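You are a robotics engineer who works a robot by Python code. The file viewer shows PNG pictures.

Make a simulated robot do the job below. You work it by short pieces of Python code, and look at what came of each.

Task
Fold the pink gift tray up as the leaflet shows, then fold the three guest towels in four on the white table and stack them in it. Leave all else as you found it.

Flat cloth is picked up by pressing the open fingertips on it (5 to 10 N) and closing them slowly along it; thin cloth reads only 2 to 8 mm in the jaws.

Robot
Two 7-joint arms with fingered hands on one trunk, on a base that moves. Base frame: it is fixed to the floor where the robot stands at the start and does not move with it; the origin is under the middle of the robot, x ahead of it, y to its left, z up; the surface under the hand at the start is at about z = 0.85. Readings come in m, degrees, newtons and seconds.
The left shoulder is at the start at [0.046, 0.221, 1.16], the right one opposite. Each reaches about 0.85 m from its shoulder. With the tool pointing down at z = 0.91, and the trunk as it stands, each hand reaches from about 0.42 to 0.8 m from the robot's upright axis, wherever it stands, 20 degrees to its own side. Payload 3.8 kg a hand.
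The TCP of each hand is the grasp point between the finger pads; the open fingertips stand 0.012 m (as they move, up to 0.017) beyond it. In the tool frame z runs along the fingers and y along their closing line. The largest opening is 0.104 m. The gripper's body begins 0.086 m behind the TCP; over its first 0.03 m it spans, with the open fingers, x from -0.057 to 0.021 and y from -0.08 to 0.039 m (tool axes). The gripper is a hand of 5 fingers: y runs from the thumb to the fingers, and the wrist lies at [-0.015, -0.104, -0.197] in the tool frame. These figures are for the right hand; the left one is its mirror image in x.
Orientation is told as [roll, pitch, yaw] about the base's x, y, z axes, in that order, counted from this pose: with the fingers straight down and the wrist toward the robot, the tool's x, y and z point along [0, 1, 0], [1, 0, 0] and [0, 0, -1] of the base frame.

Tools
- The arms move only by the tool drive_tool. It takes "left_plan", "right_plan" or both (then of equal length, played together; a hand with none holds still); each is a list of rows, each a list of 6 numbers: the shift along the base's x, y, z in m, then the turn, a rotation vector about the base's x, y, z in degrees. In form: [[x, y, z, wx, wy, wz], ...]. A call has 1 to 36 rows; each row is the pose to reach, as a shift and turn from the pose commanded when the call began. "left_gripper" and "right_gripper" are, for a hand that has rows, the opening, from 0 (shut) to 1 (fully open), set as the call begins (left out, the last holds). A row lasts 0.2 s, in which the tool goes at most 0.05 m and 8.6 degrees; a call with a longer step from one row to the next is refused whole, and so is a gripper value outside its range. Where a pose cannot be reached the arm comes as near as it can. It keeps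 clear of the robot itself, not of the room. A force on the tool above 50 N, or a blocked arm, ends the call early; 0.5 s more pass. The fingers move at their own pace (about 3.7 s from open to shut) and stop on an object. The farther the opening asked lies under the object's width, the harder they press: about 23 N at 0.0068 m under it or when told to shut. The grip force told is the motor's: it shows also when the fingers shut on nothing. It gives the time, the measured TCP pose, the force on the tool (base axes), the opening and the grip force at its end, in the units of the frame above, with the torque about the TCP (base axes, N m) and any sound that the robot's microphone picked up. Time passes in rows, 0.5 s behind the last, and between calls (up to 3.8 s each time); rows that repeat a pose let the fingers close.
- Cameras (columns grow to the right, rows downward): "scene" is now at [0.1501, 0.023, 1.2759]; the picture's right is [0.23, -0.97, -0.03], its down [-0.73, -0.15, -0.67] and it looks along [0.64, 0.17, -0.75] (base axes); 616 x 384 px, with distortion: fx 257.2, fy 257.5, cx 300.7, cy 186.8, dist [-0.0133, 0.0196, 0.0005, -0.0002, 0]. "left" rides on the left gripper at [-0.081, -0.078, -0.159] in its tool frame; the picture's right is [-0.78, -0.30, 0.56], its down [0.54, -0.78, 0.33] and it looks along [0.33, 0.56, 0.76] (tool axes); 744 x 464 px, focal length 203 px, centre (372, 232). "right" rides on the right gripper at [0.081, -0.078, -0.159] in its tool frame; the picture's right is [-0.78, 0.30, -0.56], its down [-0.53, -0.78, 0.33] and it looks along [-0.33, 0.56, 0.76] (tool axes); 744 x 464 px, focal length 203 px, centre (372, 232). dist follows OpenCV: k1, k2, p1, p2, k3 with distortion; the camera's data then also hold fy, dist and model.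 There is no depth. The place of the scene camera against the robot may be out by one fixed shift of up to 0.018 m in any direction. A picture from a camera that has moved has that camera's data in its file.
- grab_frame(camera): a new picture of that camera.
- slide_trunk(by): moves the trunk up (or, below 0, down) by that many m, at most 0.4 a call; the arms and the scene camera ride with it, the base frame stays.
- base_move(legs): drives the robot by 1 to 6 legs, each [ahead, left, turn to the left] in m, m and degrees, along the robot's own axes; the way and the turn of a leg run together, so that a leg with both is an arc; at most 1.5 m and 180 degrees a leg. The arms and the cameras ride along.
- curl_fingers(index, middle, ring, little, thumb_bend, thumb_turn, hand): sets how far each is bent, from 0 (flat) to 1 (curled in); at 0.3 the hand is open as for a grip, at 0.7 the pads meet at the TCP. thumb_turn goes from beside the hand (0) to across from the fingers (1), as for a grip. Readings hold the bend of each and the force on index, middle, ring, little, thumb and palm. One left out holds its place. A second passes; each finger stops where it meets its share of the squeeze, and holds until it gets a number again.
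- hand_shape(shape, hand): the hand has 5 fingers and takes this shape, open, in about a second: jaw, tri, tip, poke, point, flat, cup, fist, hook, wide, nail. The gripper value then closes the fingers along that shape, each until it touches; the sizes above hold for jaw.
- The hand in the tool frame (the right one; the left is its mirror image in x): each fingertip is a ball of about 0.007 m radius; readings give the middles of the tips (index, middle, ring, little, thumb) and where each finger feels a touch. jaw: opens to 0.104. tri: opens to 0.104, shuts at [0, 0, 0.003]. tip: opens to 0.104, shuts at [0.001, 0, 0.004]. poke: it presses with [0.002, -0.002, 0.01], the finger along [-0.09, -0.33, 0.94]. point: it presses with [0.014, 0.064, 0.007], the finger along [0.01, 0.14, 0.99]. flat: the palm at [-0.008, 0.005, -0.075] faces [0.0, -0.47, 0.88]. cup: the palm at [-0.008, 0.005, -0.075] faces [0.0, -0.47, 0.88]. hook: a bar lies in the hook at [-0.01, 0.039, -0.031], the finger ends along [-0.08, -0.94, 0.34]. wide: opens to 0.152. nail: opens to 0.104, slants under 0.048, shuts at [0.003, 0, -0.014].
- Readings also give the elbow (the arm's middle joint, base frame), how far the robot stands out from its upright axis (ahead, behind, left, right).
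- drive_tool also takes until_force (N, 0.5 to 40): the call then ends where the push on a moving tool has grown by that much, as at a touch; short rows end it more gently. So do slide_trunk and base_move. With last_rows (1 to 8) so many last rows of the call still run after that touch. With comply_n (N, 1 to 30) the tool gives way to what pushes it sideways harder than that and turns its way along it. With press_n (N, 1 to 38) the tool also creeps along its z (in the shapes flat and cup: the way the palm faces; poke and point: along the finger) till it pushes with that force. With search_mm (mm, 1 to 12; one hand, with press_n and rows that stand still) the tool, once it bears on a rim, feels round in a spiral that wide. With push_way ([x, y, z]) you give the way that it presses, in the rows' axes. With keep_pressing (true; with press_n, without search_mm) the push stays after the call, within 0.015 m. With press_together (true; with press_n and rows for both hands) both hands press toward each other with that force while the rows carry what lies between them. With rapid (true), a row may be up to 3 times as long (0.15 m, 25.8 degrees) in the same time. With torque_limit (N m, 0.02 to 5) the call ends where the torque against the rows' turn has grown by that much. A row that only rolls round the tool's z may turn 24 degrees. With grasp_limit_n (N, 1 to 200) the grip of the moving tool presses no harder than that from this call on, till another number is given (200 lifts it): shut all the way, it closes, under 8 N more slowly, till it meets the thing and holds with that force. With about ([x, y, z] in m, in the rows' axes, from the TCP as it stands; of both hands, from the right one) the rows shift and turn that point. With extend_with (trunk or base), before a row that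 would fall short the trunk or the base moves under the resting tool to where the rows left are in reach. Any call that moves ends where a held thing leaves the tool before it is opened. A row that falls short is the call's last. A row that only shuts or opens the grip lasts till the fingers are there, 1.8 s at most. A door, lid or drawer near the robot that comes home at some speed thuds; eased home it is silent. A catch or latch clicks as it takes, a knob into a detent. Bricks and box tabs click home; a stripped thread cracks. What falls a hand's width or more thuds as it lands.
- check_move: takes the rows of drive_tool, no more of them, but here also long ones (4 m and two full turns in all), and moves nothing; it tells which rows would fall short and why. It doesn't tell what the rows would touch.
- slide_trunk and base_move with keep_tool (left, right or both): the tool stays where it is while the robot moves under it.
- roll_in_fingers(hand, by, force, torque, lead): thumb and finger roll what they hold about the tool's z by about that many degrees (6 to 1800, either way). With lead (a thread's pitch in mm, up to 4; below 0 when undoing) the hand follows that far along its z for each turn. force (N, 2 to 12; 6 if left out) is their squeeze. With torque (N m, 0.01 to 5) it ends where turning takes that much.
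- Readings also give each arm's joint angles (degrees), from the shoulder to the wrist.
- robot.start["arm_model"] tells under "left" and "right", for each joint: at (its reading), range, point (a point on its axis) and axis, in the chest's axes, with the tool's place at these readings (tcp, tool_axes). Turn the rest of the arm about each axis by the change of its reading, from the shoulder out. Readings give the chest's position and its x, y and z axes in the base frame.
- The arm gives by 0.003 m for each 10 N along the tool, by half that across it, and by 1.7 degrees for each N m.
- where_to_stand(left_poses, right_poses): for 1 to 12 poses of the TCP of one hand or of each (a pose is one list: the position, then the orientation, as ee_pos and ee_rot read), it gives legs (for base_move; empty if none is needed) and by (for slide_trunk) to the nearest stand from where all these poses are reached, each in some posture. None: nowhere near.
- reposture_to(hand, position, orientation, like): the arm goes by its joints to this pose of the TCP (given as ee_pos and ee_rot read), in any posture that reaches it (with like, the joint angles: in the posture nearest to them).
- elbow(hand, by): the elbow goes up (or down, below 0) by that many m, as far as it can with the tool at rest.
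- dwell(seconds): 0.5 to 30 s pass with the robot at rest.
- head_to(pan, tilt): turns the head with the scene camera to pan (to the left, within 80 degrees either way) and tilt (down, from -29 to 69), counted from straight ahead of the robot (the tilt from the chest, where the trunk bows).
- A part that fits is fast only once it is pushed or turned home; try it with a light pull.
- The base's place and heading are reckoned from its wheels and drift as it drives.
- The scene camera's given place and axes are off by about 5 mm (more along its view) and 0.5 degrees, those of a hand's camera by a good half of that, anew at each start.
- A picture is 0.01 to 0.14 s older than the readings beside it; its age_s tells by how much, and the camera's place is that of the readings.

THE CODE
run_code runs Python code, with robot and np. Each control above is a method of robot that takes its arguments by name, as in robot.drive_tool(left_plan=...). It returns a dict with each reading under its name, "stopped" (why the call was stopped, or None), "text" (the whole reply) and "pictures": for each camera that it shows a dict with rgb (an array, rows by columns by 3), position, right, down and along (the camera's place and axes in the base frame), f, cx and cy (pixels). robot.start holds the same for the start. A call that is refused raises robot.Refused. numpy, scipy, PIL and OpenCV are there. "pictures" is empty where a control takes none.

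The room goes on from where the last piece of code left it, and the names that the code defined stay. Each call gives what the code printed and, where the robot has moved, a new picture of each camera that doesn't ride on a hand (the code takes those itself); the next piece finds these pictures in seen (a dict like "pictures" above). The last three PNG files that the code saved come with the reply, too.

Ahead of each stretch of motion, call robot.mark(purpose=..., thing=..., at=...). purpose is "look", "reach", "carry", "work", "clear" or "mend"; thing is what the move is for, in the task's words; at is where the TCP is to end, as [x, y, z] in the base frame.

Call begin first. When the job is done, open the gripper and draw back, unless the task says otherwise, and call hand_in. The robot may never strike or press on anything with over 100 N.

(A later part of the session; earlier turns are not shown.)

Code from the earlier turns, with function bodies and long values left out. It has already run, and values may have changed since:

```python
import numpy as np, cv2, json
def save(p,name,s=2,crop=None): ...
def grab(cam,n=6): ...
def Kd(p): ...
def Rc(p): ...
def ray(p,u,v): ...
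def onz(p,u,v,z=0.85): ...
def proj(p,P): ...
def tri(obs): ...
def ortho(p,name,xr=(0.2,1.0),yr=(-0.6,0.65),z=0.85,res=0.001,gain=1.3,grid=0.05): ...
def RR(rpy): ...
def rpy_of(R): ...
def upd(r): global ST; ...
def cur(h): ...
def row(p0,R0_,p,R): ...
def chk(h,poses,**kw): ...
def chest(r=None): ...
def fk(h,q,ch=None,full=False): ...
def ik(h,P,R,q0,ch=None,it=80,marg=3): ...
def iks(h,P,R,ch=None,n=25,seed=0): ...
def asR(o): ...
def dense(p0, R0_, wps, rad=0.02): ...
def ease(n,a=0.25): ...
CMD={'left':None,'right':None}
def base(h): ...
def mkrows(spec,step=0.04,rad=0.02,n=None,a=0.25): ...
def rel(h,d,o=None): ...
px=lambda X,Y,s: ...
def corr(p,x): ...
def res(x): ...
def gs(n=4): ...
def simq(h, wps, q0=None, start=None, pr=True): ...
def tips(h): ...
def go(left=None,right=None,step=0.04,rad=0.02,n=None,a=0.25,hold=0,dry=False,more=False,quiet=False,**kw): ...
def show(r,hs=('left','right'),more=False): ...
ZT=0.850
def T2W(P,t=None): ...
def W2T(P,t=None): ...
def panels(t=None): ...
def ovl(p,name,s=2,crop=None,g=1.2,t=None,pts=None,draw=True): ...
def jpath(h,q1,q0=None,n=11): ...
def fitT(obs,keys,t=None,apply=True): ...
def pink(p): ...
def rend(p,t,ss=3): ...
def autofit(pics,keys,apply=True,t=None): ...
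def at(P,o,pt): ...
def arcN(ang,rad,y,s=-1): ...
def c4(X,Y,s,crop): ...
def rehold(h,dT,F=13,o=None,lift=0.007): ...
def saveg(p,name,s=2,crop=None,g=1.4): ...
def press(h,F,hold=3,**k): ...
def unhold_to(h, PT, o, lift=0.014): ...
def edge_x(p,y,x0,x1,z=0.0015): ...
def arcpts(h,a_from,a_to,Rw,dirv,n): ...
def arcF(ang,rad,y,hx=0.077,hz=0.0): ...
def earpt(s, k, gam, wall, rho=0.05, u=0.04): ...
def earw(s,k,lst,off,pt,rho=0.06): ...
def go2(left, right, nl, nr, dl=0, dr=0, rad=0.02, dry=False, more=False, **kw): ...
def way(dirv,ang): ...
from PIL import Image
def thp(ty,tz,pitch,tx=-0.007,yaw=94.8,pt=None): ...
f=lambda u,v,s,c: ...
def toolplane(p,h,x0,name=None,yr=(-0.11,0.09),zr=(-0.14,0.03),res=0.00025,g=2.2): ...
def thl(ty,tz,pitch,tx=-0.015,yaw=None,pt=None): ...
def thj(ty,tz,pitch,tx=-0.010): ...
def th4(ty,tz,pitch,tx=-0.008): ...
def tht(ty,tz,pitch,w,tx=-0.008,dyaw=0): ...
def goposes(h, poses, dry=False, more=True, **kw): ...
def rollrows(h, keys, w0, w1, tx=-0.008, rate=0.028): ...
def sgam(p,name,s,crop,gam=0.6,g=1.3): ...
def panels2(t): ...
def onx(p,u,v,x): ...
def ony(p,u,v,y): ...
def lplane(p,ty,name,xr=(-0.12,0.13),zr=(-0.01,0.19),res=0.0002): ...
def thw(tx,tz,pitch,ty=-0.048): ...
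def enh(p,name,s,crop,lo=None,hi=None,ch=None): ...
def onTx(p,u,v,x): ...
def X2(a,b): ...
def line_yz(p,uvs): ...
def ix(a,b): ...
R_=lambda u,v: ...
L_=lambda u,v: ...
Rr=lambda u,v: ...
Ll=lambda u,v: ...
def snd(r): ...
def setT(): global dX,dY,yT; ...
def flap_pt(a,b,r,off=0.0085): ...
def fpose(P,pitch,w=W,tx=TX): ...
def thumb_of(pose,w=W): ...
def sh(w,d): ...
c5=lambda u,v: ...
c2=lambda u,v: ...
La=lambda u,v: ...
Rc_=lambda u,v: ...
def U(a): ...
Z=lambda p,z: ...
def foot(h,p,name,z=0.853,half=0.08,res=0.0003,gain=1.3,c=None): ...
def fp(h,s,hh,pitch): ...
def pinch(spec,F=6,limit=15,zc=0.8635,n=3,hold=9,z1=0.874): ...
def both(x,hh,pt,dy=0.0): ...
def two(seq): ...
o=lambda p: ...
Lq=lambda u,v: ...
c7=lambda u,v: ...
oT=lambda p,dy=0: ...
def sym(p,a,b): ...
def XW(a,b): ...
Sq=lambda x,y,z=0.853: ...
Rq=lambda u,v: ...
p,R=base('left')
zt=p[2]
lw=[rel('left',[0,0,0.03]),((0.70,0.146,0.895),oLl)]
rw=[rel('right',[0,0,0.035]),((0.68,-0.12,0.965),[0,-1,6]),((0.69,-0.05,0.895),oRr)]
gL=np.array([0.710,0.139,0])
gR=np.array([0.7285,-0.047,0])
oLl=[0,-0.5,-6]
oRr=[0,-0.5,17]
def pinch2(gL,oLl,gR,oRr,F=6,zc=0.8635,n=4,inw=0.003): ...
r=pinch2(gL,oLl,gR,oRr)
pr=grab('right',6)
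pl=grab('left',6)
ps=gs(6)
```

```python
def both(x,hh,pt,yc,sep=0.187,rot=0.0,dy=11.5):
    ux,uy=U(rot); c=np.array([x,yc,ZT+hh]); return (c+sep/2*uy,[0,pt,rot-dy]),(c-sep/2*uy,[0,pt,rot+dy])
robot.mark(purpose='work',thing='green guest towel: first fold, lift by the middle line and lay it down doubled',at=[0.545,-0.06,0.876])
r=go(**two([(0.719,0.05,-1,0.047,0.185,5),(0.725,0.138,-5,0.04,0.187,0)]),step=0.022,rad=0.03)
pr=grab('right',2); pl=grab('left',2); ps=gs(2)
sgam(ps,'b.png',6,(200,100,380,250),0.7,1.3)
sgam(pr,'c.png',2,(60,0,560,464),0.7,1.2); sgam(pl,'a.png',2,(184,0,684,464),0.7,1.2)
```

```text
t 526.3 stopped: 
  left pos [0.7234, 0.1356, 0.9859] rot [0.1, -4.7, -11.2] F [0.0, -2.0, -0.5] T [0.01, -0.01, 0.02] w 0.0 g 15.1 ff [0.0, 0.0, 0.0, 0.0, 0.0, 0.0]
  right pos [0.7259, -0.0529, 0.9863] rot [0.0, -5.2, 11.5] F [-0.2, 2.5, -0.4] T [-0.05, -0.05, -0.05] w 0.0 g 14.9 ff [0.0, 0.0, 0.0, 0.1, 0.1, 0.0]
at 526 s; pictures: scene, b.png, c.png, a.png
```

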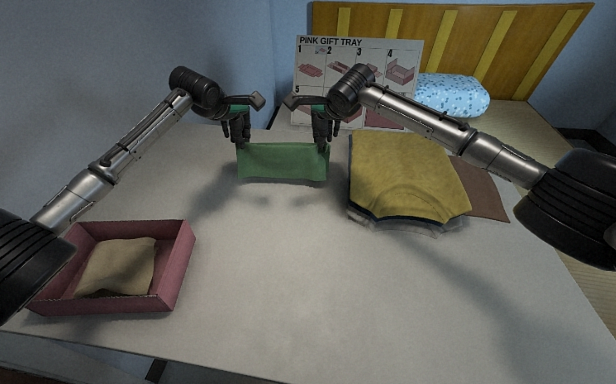

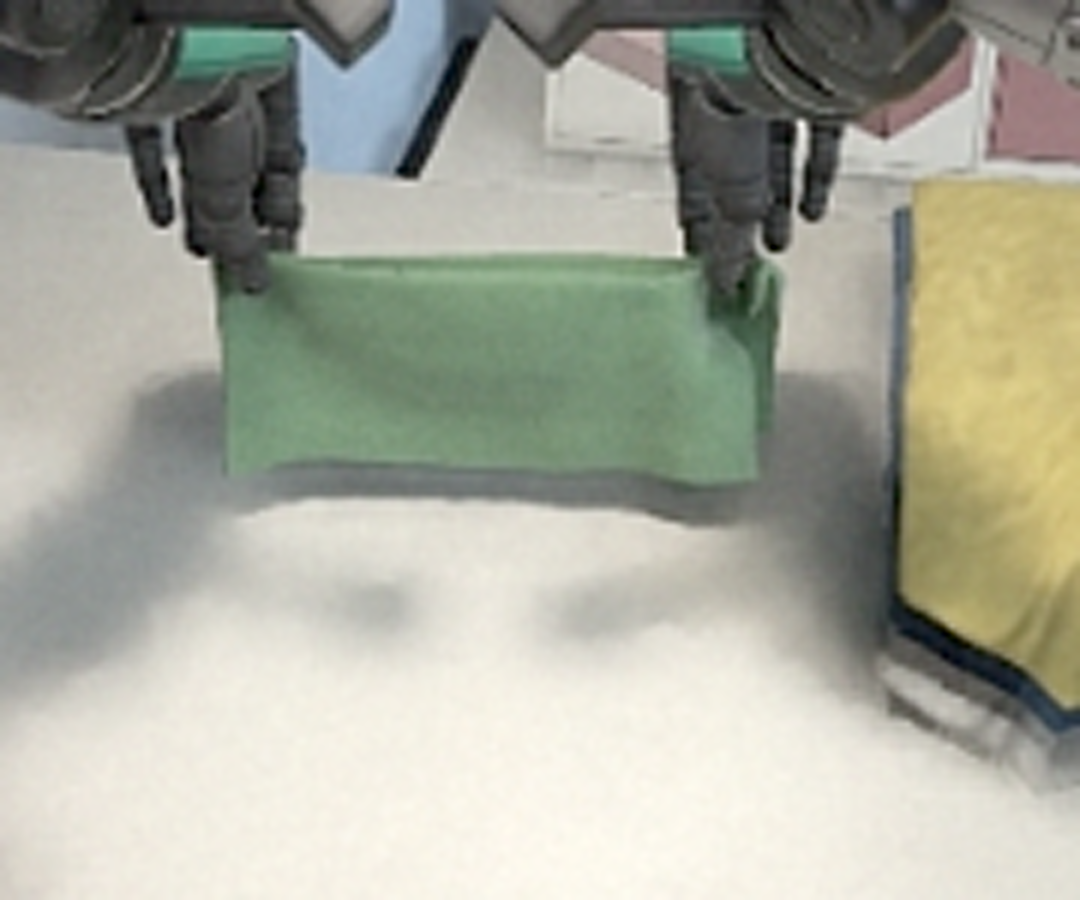

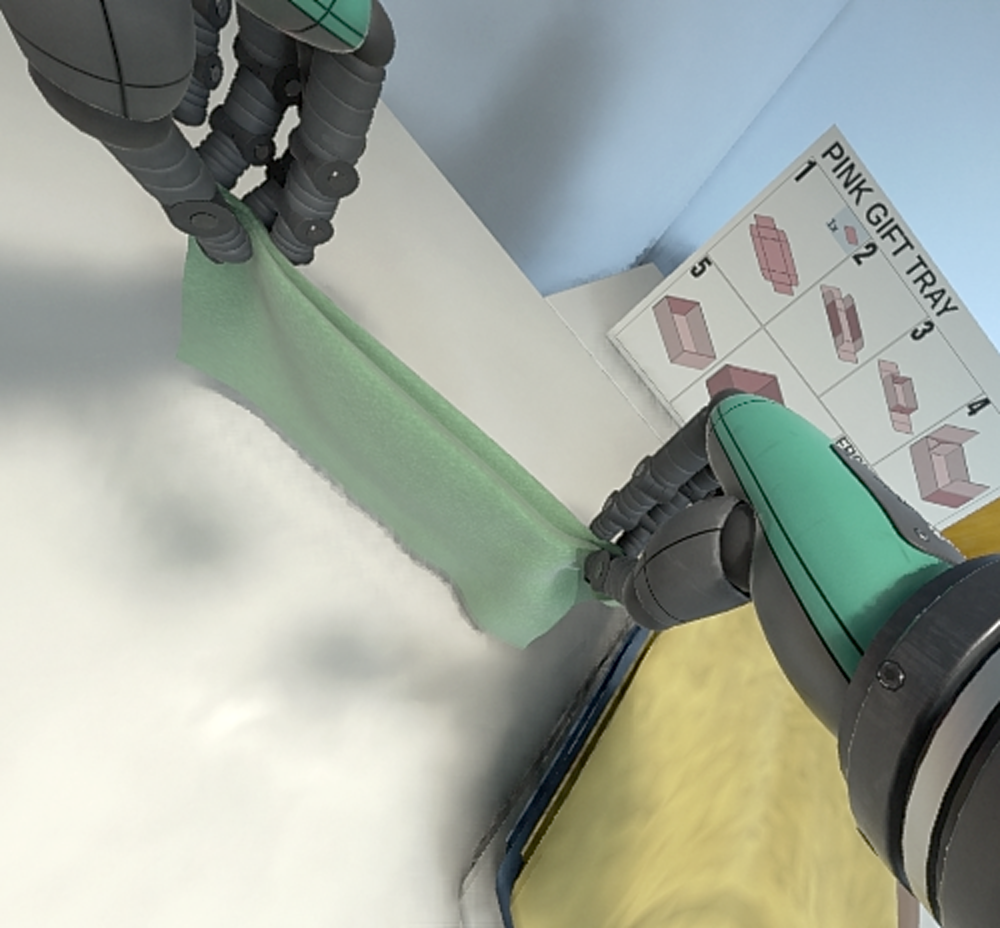

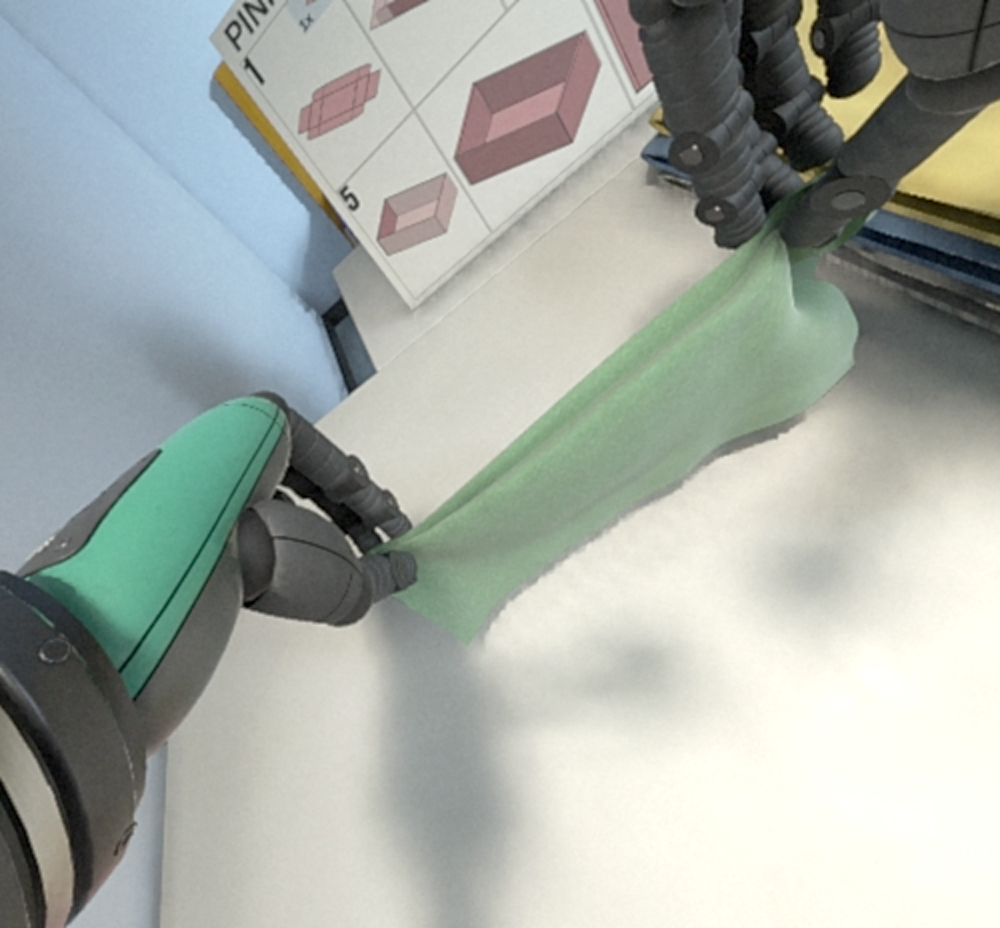

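```python
yc=0.04; sp=0.185
r=go(**two([(0.68,0.108,-10,yc,sp),(0.615,0.05,-22,yc,sp),(0.58,0.03,-30,yc,sp),(0.545,0.026,-33,yc,sp)]),step=0.018,rad=0.03)
ps=gs(3); ortho(ps,'a.png',xr=(0.45,0.77),yr=(-0.17,0.25),z=0.856,res=0.0004,gain=1.5)
robot.mark(purpose='clear',thing='green guest towel',at=[0.525,-0.0525,0.892])
r=go(**two([(0.54,0.032,-33,yc,sp),(0.525,0.042,-33,yc,sp)]),n=5,rad=0.005,left_gripper=0.52,right_gripper=0.52,quiet=True)
b=both(0.52,0.085,-25,yc,sp)
lw=[b[0],((0.575,0.11,0.965),[0,-5,-60]),((0.59,0.07,0.94),[0,0,-90])]
rw=[b[1],((0.56,-0.27,1.0),[0,-15,10])]
simq('left',lw); simq('right',rw)
robot.mark(purpose='reach',thing='green guest towel: middle of the doubled strip',at=[0.59,0.04,0.868])
r=go2(lw,rw,nl=14,nr=11)
pl=grab('left',8); ps=gs(6)
ortho(ps,'b.png',xr=(0.45,0.77),yr=(-0.17,0.25),z=0.856,res=0.0004,gain=1.5)
ortho(pl,'c.png',xr=(0.45,0.77),yr=(-0.17,0.25),z=0.856,res=0.0004,gain=1.1)
```

```text
t 532.6 stopped: 
  left pos [0.5433, 0.1346, 0.8739] rot [0.4, -32.4, -11.7] F [0.5, -0.3, 0.8] T [0.07, 0.04, 0.04] w 0.0 g 14.5 ff [0.0, 0.0, 0.1, 0.0, 0.1, 0.0]
  right pos [0.5456, -0.0517, 0.8752] rot [0.0, -32.9, 11.7] F [0.1, 0.2, -0.1] T [-0.02, -0.02, -0.02] w 0.0 g 14.9 ff [0.0, 0.0, 0.1, 0.1, 0.0, 0.0]
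[0.52  0.132 0.935] [  0. -25. -12.] q [  5.  45. -33. 128.  -4. -52.  50.] elb [0.12 0.42 1.04] err 0.0
[0.575 0.11  0.965] [  0.  -5. -60.] q [ 49.  45. -50.  98.  77. -59. -23.] elb [0.26 0.41 1.12] err 0.0
[0.59 0.07 0.94] [  0.   0. -90.] q [ 59.  28. -56.  73.  88. -75. -59.] elb [0.32 0.34 1.12] err 0.0
[ 0.52  -0.052  0.935] [ -0. -25.  12.] q [ 39.  45. -72. 124. -10. -65.  74.] elb [ 0.23 -0.41  1.08] err 0.0
[ 0.56 -0.27  1.  ] [ -0. -15.  10.] q [ 51.  80. -62. 122.  38. -41.  51.] elb [ 0.15 -0.5   1.21] err 0.0
t 537.1 stopped: 
  left pos [0.5884, 0.0715, 0.9375] rot [0.4, 0.0, -90.0] F [0.2, -0.4, -0.2] T [0.06, 0.04, -0.01] w 0.0541 g 0.0 ff [0.0, 0.0, 0.0, 0.0, 0.1, 0.1]
  right pos [0.5606, -0.2698, 0.9992] rot [-0.1, -15.5, 10.4] F [-0.2, 0.4, -0.1] T [-0.04, -0.04, -0.05] w 0.053 g 0.1 ff [0.0, 0.0, 0.0, 0.0, 0.0, 0.0]
at 537 s; pictures: scene, a.png, b.png, c.png
```

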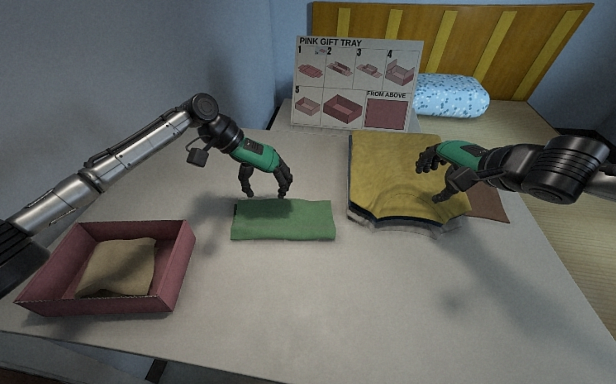

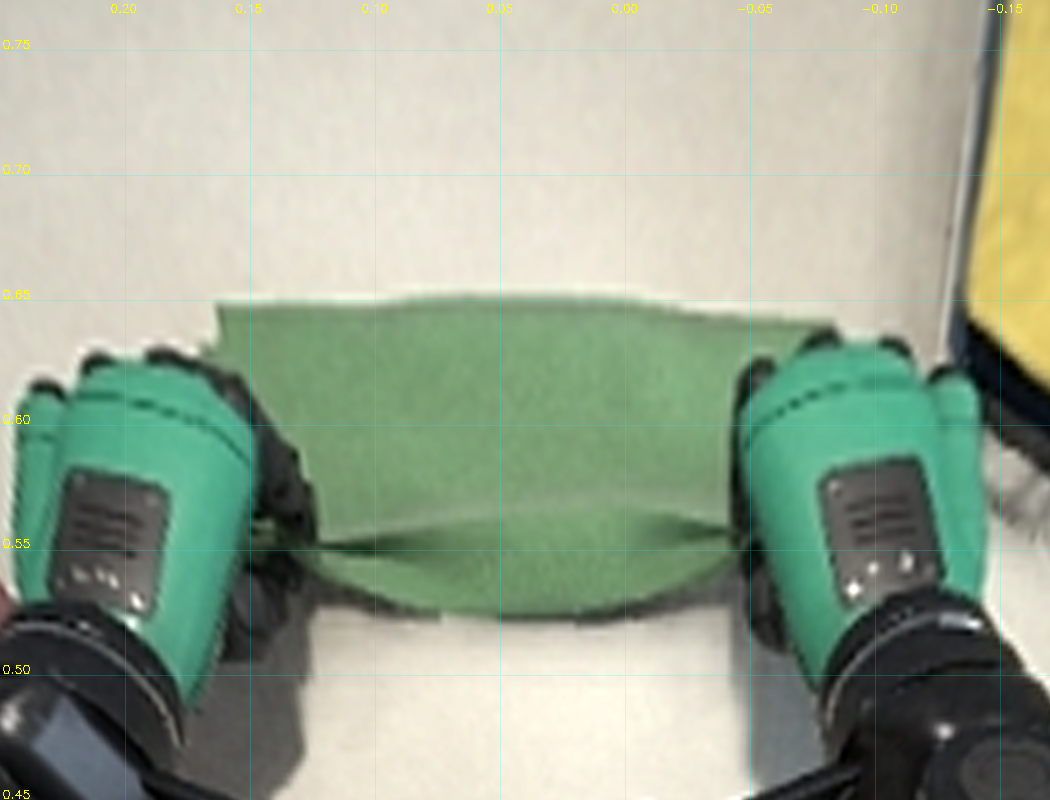

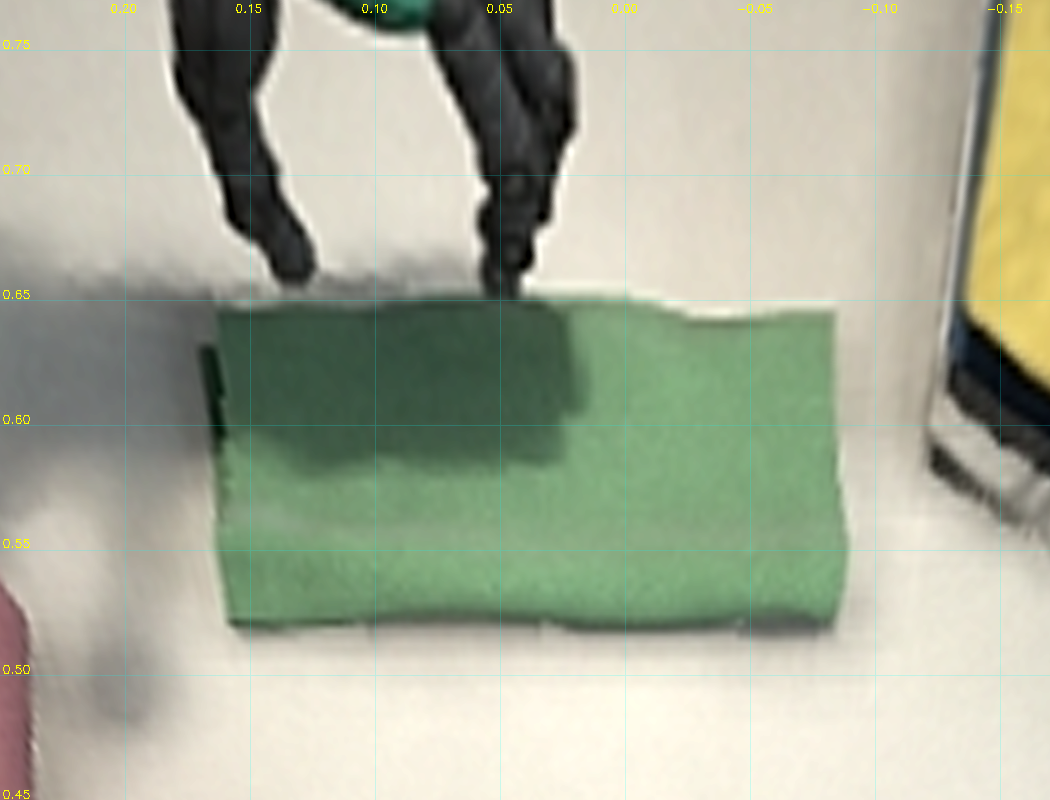

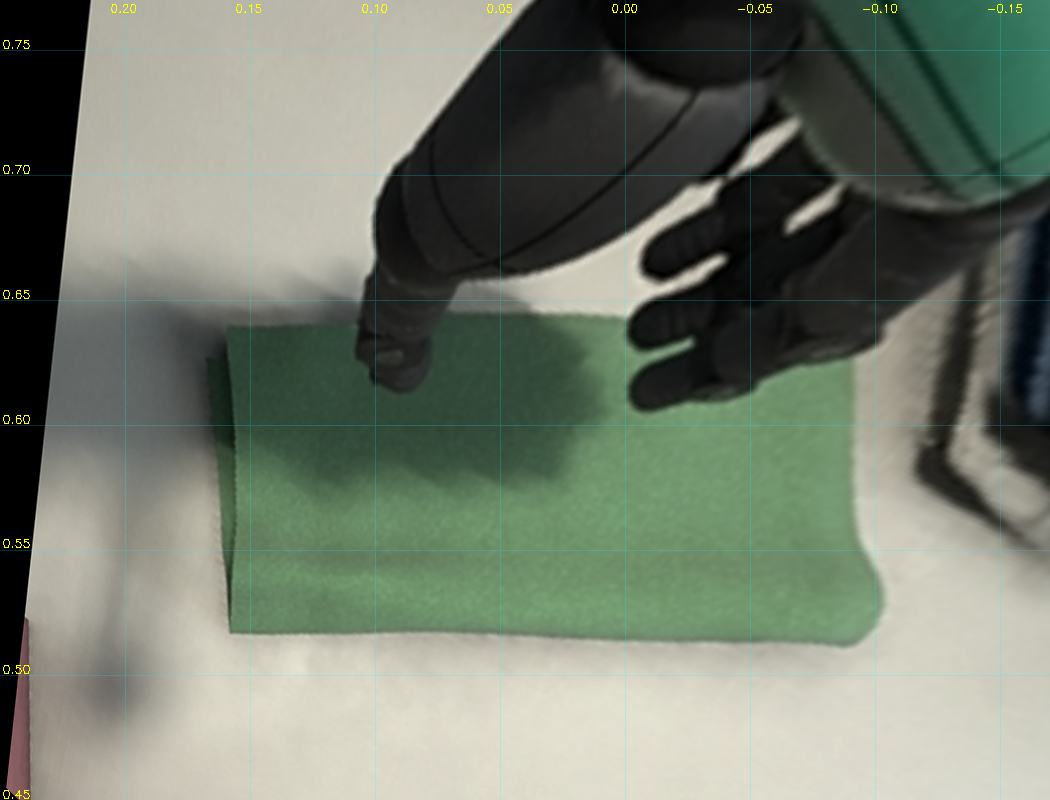

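```python
oL2=[0,-0.5,-90]
g2=np.array([0.568,0.026,0])
robot.mark(purpose='reach',thing='green guest towel: pinch the middle of the doubled strip',at=Z(g2,0.866).round(3).tolist())
r=pinch({'left':(g2,oL2)},F=7,zc=0.866,z1=0.893,n=6,hold=5)
robot.mark(purpose='work',thing='green guest towel: second fold, lift by the middle and lay it down in four',at=[0.615,0.125,0.88])
r=go(left=[(Z(g2,0.91),oL2),(Z(g2+[0,-0.066,0],0.998),[0,-4,-90])],step=0.022,rad=0.03)
pr=grab('right',1); ps=gs(1); pl=grab('left',1)
sgam(ps,'b.png',7,(240,130,380,260),0.7,1.3)
sgam(pl,'a.png',4,(280,170,540,400),0.7,1.2)
uv=proj(pr,[0.568,-0.04,0.93])[0]; u,v=int(uv[0]),int(uv[1])
sgam(pr,'c.png',3,(max(0,u-160),max(0,v-140),u+160,v+140),0.7,1.2)
```

```text
t 539.5 stopped: 
  left pos [0.5661, 0.0271, 0.868] rot [0.6, -0.6, -89.8] F [-0.7, 0.8, 7.1] T [-0.03, 0.06, -0.02] w 0.0538 g 0.1 ff [0.0, 0.0, 0.1, 0.0, 0.1, 0.0]
  * left_mean force [-0.76, 0.75, 7.38]
  * right_mean force [0.02, 0.43, -0.35]
t 543.5 stopped: 
  left pos [0.5668, 0.0272, 0.8682] rot [0.4, -0.4, -89.9] F [0.6, 0.5, 7.8] T [0.12, -0.03, -0.01] w 0.001 g 15.5 ff [0.0, 0.0, 0.0, 0.0, 0.0, 0.0]
  * left_mean force [0.12, 0.52, 7.02]
  * right_mean force [-0.05, 0.39, -0.33]
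t 545.7 stopped: 
  left pos [0.5665, -0.0373, 0.9961] rot [0.3, -3.7, -90.0] F [0.2, -0.2, -0.6] T [0.03, 0.04, -0.01] w 0.0 g 14.9 ff [0.0, 0.0, 0.0, 0.1, 0.1, 0.1]
at 546 s; pictures: scene, b.png, a.png, c.png
```

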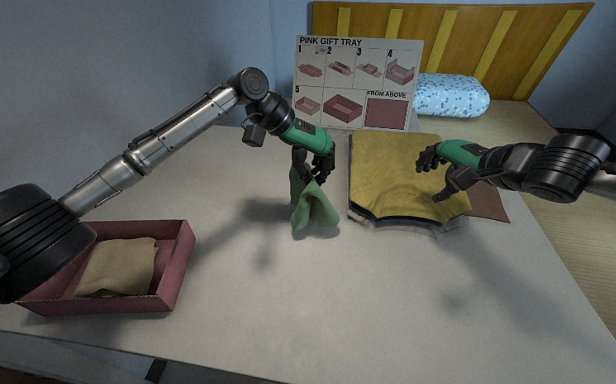

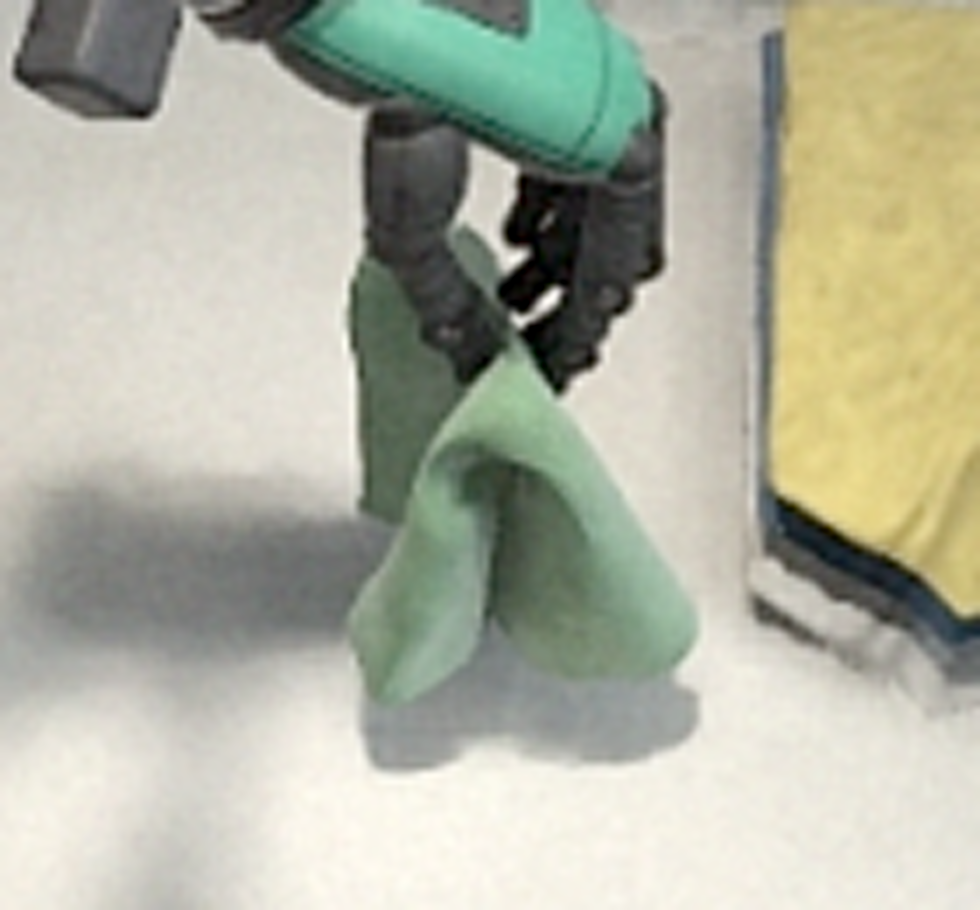

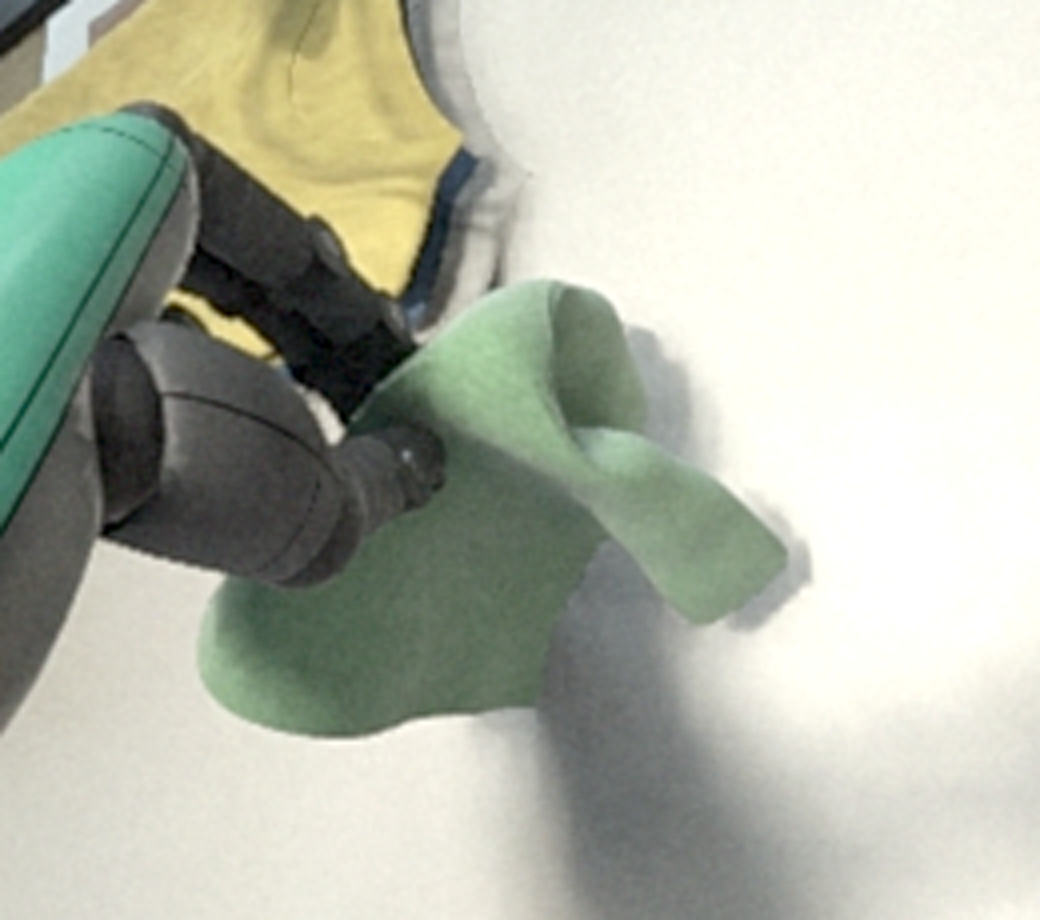

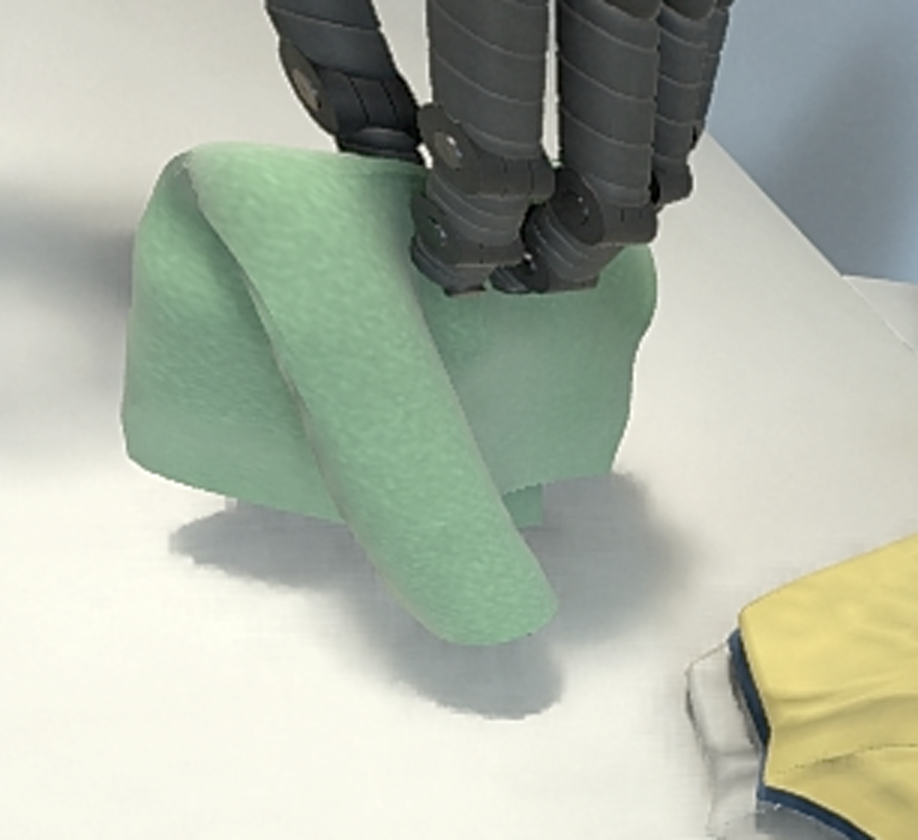

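```python
import inspect
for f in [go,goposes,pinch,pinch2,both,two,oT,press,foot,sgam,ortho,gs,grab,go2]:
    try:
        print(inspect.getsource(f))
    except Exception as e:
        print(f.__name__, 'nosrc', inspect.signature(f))
print(cur('left'), cur('right'), CMD)
p=gs(2)
sgam(p,'s.png',2)
```

```text
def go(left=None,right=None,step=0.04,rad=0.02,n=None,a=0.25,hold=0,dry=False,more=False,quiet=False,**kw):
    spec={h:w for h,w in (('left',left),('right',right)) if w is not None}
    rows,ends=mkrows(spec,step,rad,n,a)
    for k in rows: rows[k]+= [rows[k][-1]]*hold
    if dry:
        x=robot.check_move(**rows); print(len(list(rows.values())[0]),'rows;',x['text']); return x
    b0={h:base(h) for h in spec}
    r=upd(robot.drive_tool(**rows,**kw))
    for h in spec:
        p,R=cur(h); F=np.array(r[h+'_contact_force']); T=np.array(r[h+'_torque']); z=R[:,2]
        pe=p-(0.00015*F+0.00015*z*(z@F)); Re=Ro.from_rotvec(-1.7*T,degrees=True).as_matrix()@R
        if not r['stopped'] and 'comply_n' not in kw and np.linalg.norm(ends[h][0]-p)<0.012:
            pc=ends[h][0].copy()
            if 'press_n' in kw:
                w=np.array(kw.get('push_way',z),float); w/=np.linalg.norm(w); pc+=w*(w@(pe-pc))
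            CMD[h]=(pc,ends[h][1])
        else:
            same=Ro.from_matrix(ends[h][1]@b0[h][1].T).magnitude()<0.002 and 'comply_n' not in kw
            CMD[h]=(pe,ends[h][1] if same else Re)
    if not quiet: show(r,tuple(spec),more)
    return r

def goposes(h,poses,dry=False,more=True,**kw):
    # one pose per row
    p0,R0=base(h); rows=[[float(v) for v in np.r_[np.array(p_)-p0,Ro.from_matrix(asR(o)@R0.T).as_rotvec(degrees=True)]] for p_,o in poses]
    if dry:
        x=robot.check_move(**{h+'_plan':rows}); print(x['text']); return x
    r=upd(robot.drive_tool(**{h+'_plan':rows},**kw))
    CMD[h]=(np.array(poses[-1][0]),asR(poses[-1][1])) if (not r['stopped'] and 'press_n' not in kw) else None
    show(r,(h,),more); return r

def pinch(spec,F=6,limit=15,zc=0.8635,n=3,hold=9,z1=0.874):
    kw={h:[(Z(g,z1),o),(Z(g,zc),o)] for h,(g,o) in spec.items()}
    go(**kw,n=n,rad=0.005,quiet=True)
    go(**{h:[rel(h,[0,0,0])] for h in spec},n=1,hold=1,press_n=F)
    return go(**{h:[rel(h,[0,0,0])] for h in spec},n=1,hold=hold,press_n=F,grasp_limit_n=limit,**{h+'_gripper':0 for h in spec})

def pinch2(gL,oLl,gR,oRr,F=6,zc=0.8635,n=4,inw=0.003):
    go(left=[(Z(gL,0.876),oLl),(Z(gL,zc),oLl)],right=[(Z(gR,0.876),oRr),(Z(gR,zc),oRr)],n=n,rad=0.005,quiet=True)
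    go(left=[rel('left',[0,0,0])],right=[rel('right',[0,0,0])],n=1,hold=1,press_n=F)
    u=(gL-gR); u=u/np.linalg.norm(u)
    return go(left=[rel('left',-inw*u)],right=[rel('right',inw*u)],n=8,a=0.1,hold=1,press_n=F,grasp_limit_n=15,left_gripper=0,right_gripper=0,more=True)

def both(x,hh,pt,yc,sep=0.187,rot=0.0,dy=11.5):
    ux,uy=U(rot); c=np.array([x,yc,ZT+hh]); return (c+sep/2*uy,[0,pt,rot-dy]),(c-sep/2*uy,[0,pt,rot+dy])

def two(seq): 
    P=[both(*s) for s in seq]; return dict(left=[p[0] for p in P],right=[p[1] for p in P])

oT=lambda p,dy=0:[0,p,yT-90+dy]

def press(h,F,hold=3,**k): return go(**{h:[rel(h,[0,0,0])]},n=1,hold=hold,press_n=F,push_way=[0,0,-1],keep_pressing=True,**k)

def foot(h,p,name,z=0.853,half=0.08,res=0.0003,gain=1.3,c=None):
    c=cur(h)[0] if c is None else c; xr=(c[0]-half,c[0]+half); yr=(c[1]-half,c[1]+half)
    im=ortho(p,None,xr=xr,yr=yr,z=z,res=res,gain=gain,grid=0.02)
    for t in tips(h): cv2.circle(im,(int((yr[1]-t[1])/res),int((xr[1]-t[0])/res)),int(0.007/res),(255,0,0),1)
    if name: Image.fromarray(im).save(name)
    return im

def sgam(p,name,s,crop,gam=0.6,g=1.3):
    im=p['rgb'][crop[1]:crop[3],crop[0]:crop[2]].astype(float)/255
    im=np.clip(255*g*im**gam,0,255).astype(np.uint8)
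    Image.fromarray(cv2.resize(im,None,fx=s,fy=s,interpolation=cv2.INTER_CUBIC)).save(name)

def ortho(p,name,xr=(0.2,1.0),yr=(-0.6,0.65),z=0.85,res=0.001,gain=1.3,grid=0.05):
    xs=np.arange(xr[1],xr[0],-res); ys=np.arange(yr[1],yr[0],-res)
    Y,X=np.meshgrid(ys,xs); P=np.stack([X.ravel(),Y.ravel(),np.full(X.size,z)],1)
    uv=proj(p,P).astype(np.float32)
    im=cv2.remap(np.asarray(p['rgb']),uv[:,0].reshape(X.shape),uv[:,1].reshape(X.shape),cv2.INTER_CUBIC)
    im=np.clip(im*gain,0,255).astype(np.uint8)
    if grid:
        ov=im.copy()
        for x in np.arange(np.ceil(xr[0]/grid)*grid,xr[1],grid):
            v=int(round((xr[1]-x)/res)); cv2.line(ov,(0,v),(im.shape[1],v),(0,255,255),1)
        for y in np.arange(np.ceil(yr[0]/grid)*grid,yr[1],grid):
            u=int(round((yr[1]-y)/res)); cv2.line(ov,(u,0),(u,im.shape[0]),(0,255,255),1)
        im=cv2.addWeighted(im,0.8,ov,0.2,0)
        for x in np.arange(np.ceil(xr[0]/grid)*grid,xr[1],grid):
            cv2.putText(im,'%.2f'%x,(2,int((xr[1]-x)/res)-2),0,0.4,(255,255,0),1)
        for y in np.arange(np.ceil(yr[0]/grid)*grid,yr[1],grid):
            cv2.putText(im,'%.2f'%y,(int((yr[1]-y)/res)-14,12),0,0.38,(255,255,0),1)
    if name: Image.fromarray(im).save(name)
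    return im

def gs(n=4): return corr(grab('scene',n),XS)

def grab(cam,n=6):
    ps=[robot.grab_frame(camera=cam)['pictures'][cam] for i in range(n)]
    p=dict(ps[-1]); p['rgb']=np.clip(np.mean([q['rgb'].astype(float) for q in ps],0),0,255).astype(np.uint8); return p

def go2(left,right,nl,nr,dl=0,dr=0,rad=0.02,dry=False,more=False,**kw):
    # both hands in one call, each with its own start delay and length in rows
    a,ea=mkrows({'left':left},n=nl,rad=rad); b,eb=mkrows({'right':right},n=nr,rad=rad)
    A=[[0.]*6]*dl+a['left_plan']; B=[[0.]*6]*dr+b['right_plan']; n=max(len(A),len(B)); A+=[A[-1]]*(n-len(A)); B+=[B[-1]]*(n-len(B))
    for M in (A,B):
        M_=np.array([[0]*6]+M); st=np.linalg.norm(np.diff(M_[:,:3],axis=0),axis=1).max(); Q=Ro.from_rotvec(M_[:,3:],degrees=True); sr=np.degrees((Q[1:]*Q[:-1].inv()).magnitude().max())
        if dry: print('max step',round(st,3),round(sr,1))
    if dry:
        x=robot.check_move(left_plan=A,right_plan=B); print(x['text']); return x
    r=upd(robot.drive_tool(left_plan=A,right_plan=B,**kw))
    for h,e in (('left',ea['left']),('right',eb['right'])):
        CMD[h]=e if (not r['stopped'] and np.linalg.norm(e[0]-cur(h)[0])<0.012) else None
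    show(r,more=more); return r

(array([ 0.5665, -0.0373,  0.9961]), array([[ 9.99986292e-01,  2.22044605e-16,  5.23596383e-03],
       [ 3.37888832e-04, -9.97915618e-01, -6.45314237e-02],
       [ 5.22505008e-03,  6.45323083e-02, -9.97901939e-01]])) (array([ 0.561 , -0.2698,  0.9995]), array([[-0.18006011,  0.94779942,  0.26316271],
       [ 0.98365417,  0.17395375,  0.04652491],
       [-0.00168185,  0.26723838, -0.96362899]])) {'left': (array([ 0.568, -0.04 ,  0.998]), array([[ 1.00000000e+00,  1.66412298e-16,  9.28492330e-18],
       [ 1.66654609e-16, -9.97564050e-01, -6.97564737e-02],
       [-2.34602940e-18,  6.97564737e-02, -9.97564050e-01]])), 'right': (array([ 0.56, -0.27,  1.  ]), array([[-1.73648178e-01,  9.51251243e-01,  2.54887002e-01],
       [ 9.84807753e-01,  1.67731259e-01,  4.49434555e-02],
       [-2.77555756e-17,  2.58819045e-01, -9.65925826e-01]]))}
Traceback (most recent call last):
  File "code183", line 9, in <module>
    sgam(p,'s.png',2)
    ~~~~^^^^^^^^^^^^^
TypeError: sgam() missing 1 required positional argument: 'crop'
at 548 s; pictures: none, as the robot has not moved
```

```python
p=gs(3)
sgam(p,'s.png',2,(0,0,616,384))
pr=grab('right',3); pl=grab('left',3)
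Image.fromarray(np.vstack([pr['rgb'],pl['rgb']])).save('h.png')
```

```text
at 548 s; pictures: s.png, h.png
```

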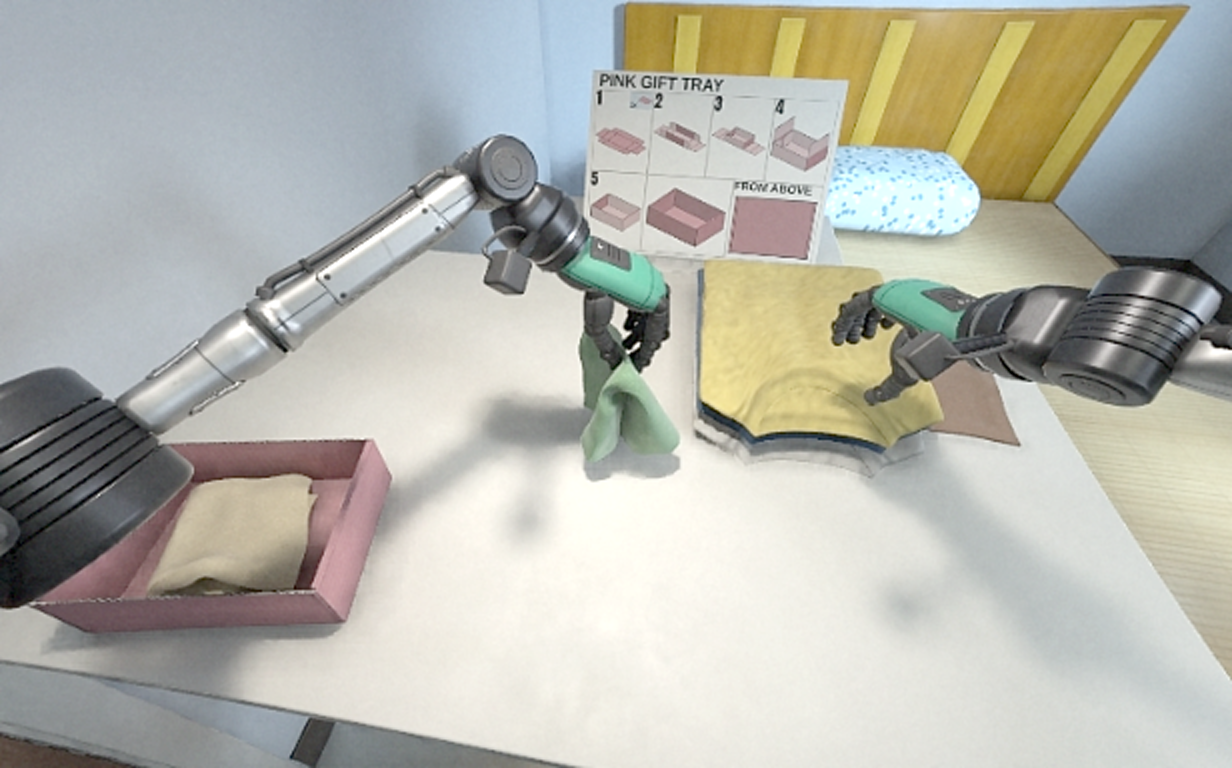

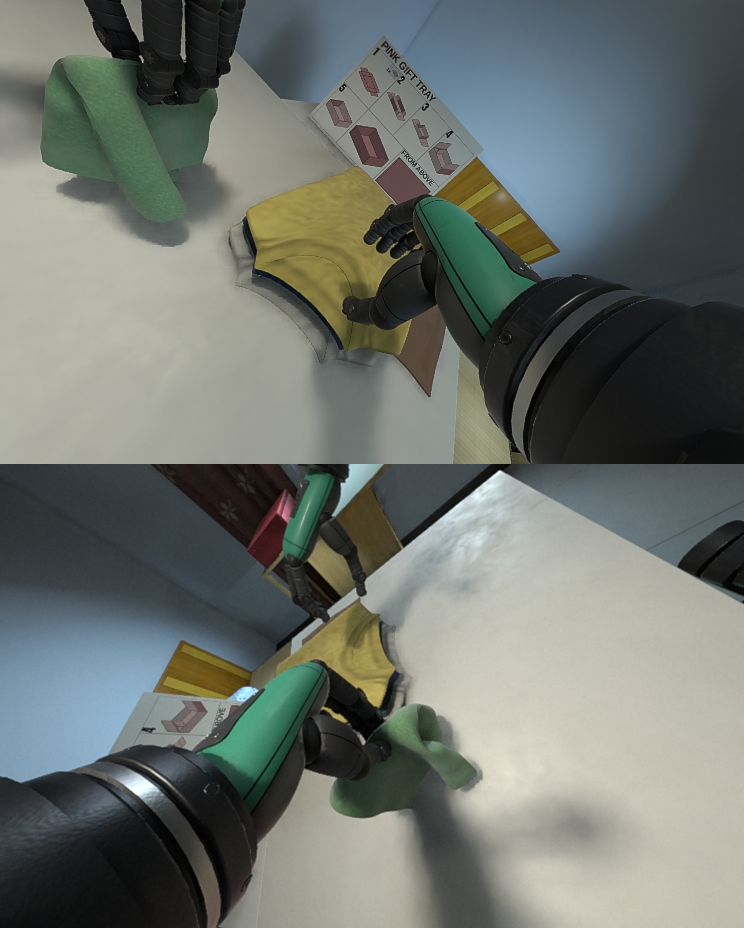

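```python
h0=np.array([0.568,-0.04,0])
wp=[(h0+[0.007,0.024,0.962],[0,-6,-90]),(h0+[0.027,0.089,0.905],[0,-14,-90]),(h0+[0.038,0.124,0.884],[0,-20,-90]),(h0+[0.049,0.162,0.880],[0,-24,-90])]
go(left=wp,step=0.016,dry=True)
r=go(left=wp,step=0.016,more=True)
p=gs(3)
sgam(p,'s.png',4,(190,110,400,270))
pr=grab('right',3); pl=grab('left',3)
Image.fromarray(np.vstack([pr['rgb'],pl['rgb']])).save('h.png')
ortho(p,'o.png',xr=(0.42,0.80),yr=(-0.15,0.25),z=0.858,res=0.0005)
```

```text
16 rows; every row is in reach
left fingertips at the last pose, as now bent (base frame): [[0.61, 0.117, 0.877], [0.625, 0.118, 0.876], [0.643, 0.125, 0.877], [0.657, 0.127, 0.89], [0.616, 0.135, 0.87]]
t 551.0 stopped: 
  left pos [0.6149, 0.1238, 0.8788] rot [0.4, -23.7, -90.3] F [-0.1, -1.2, 1.7] T [0.0, 0.01, -0.04] w 0.0 g 14.8 ff [0.0, 0.0, 0.0, 0.1, 0.1, 0.0]
    q [51.4, 23.1, -40.0, 43.1, 105.4, -79.3, -95.1] elb [0.3091, 0.318, 1.0908] tips [[-0.0062, 0.007, 0.0036], [0.0122, 0.0052, 0.0061], [0.0286, 0.0001, 0.0009], [0.0422, 0.0016, -0.0116], [-0.0002, -0.0125, 0.0036]] bend [0.7, 0.69, 0.72, 0.72, 0.67, 1.0]
at 551 s; pictures: scene, s.png, h.png, o.png
```

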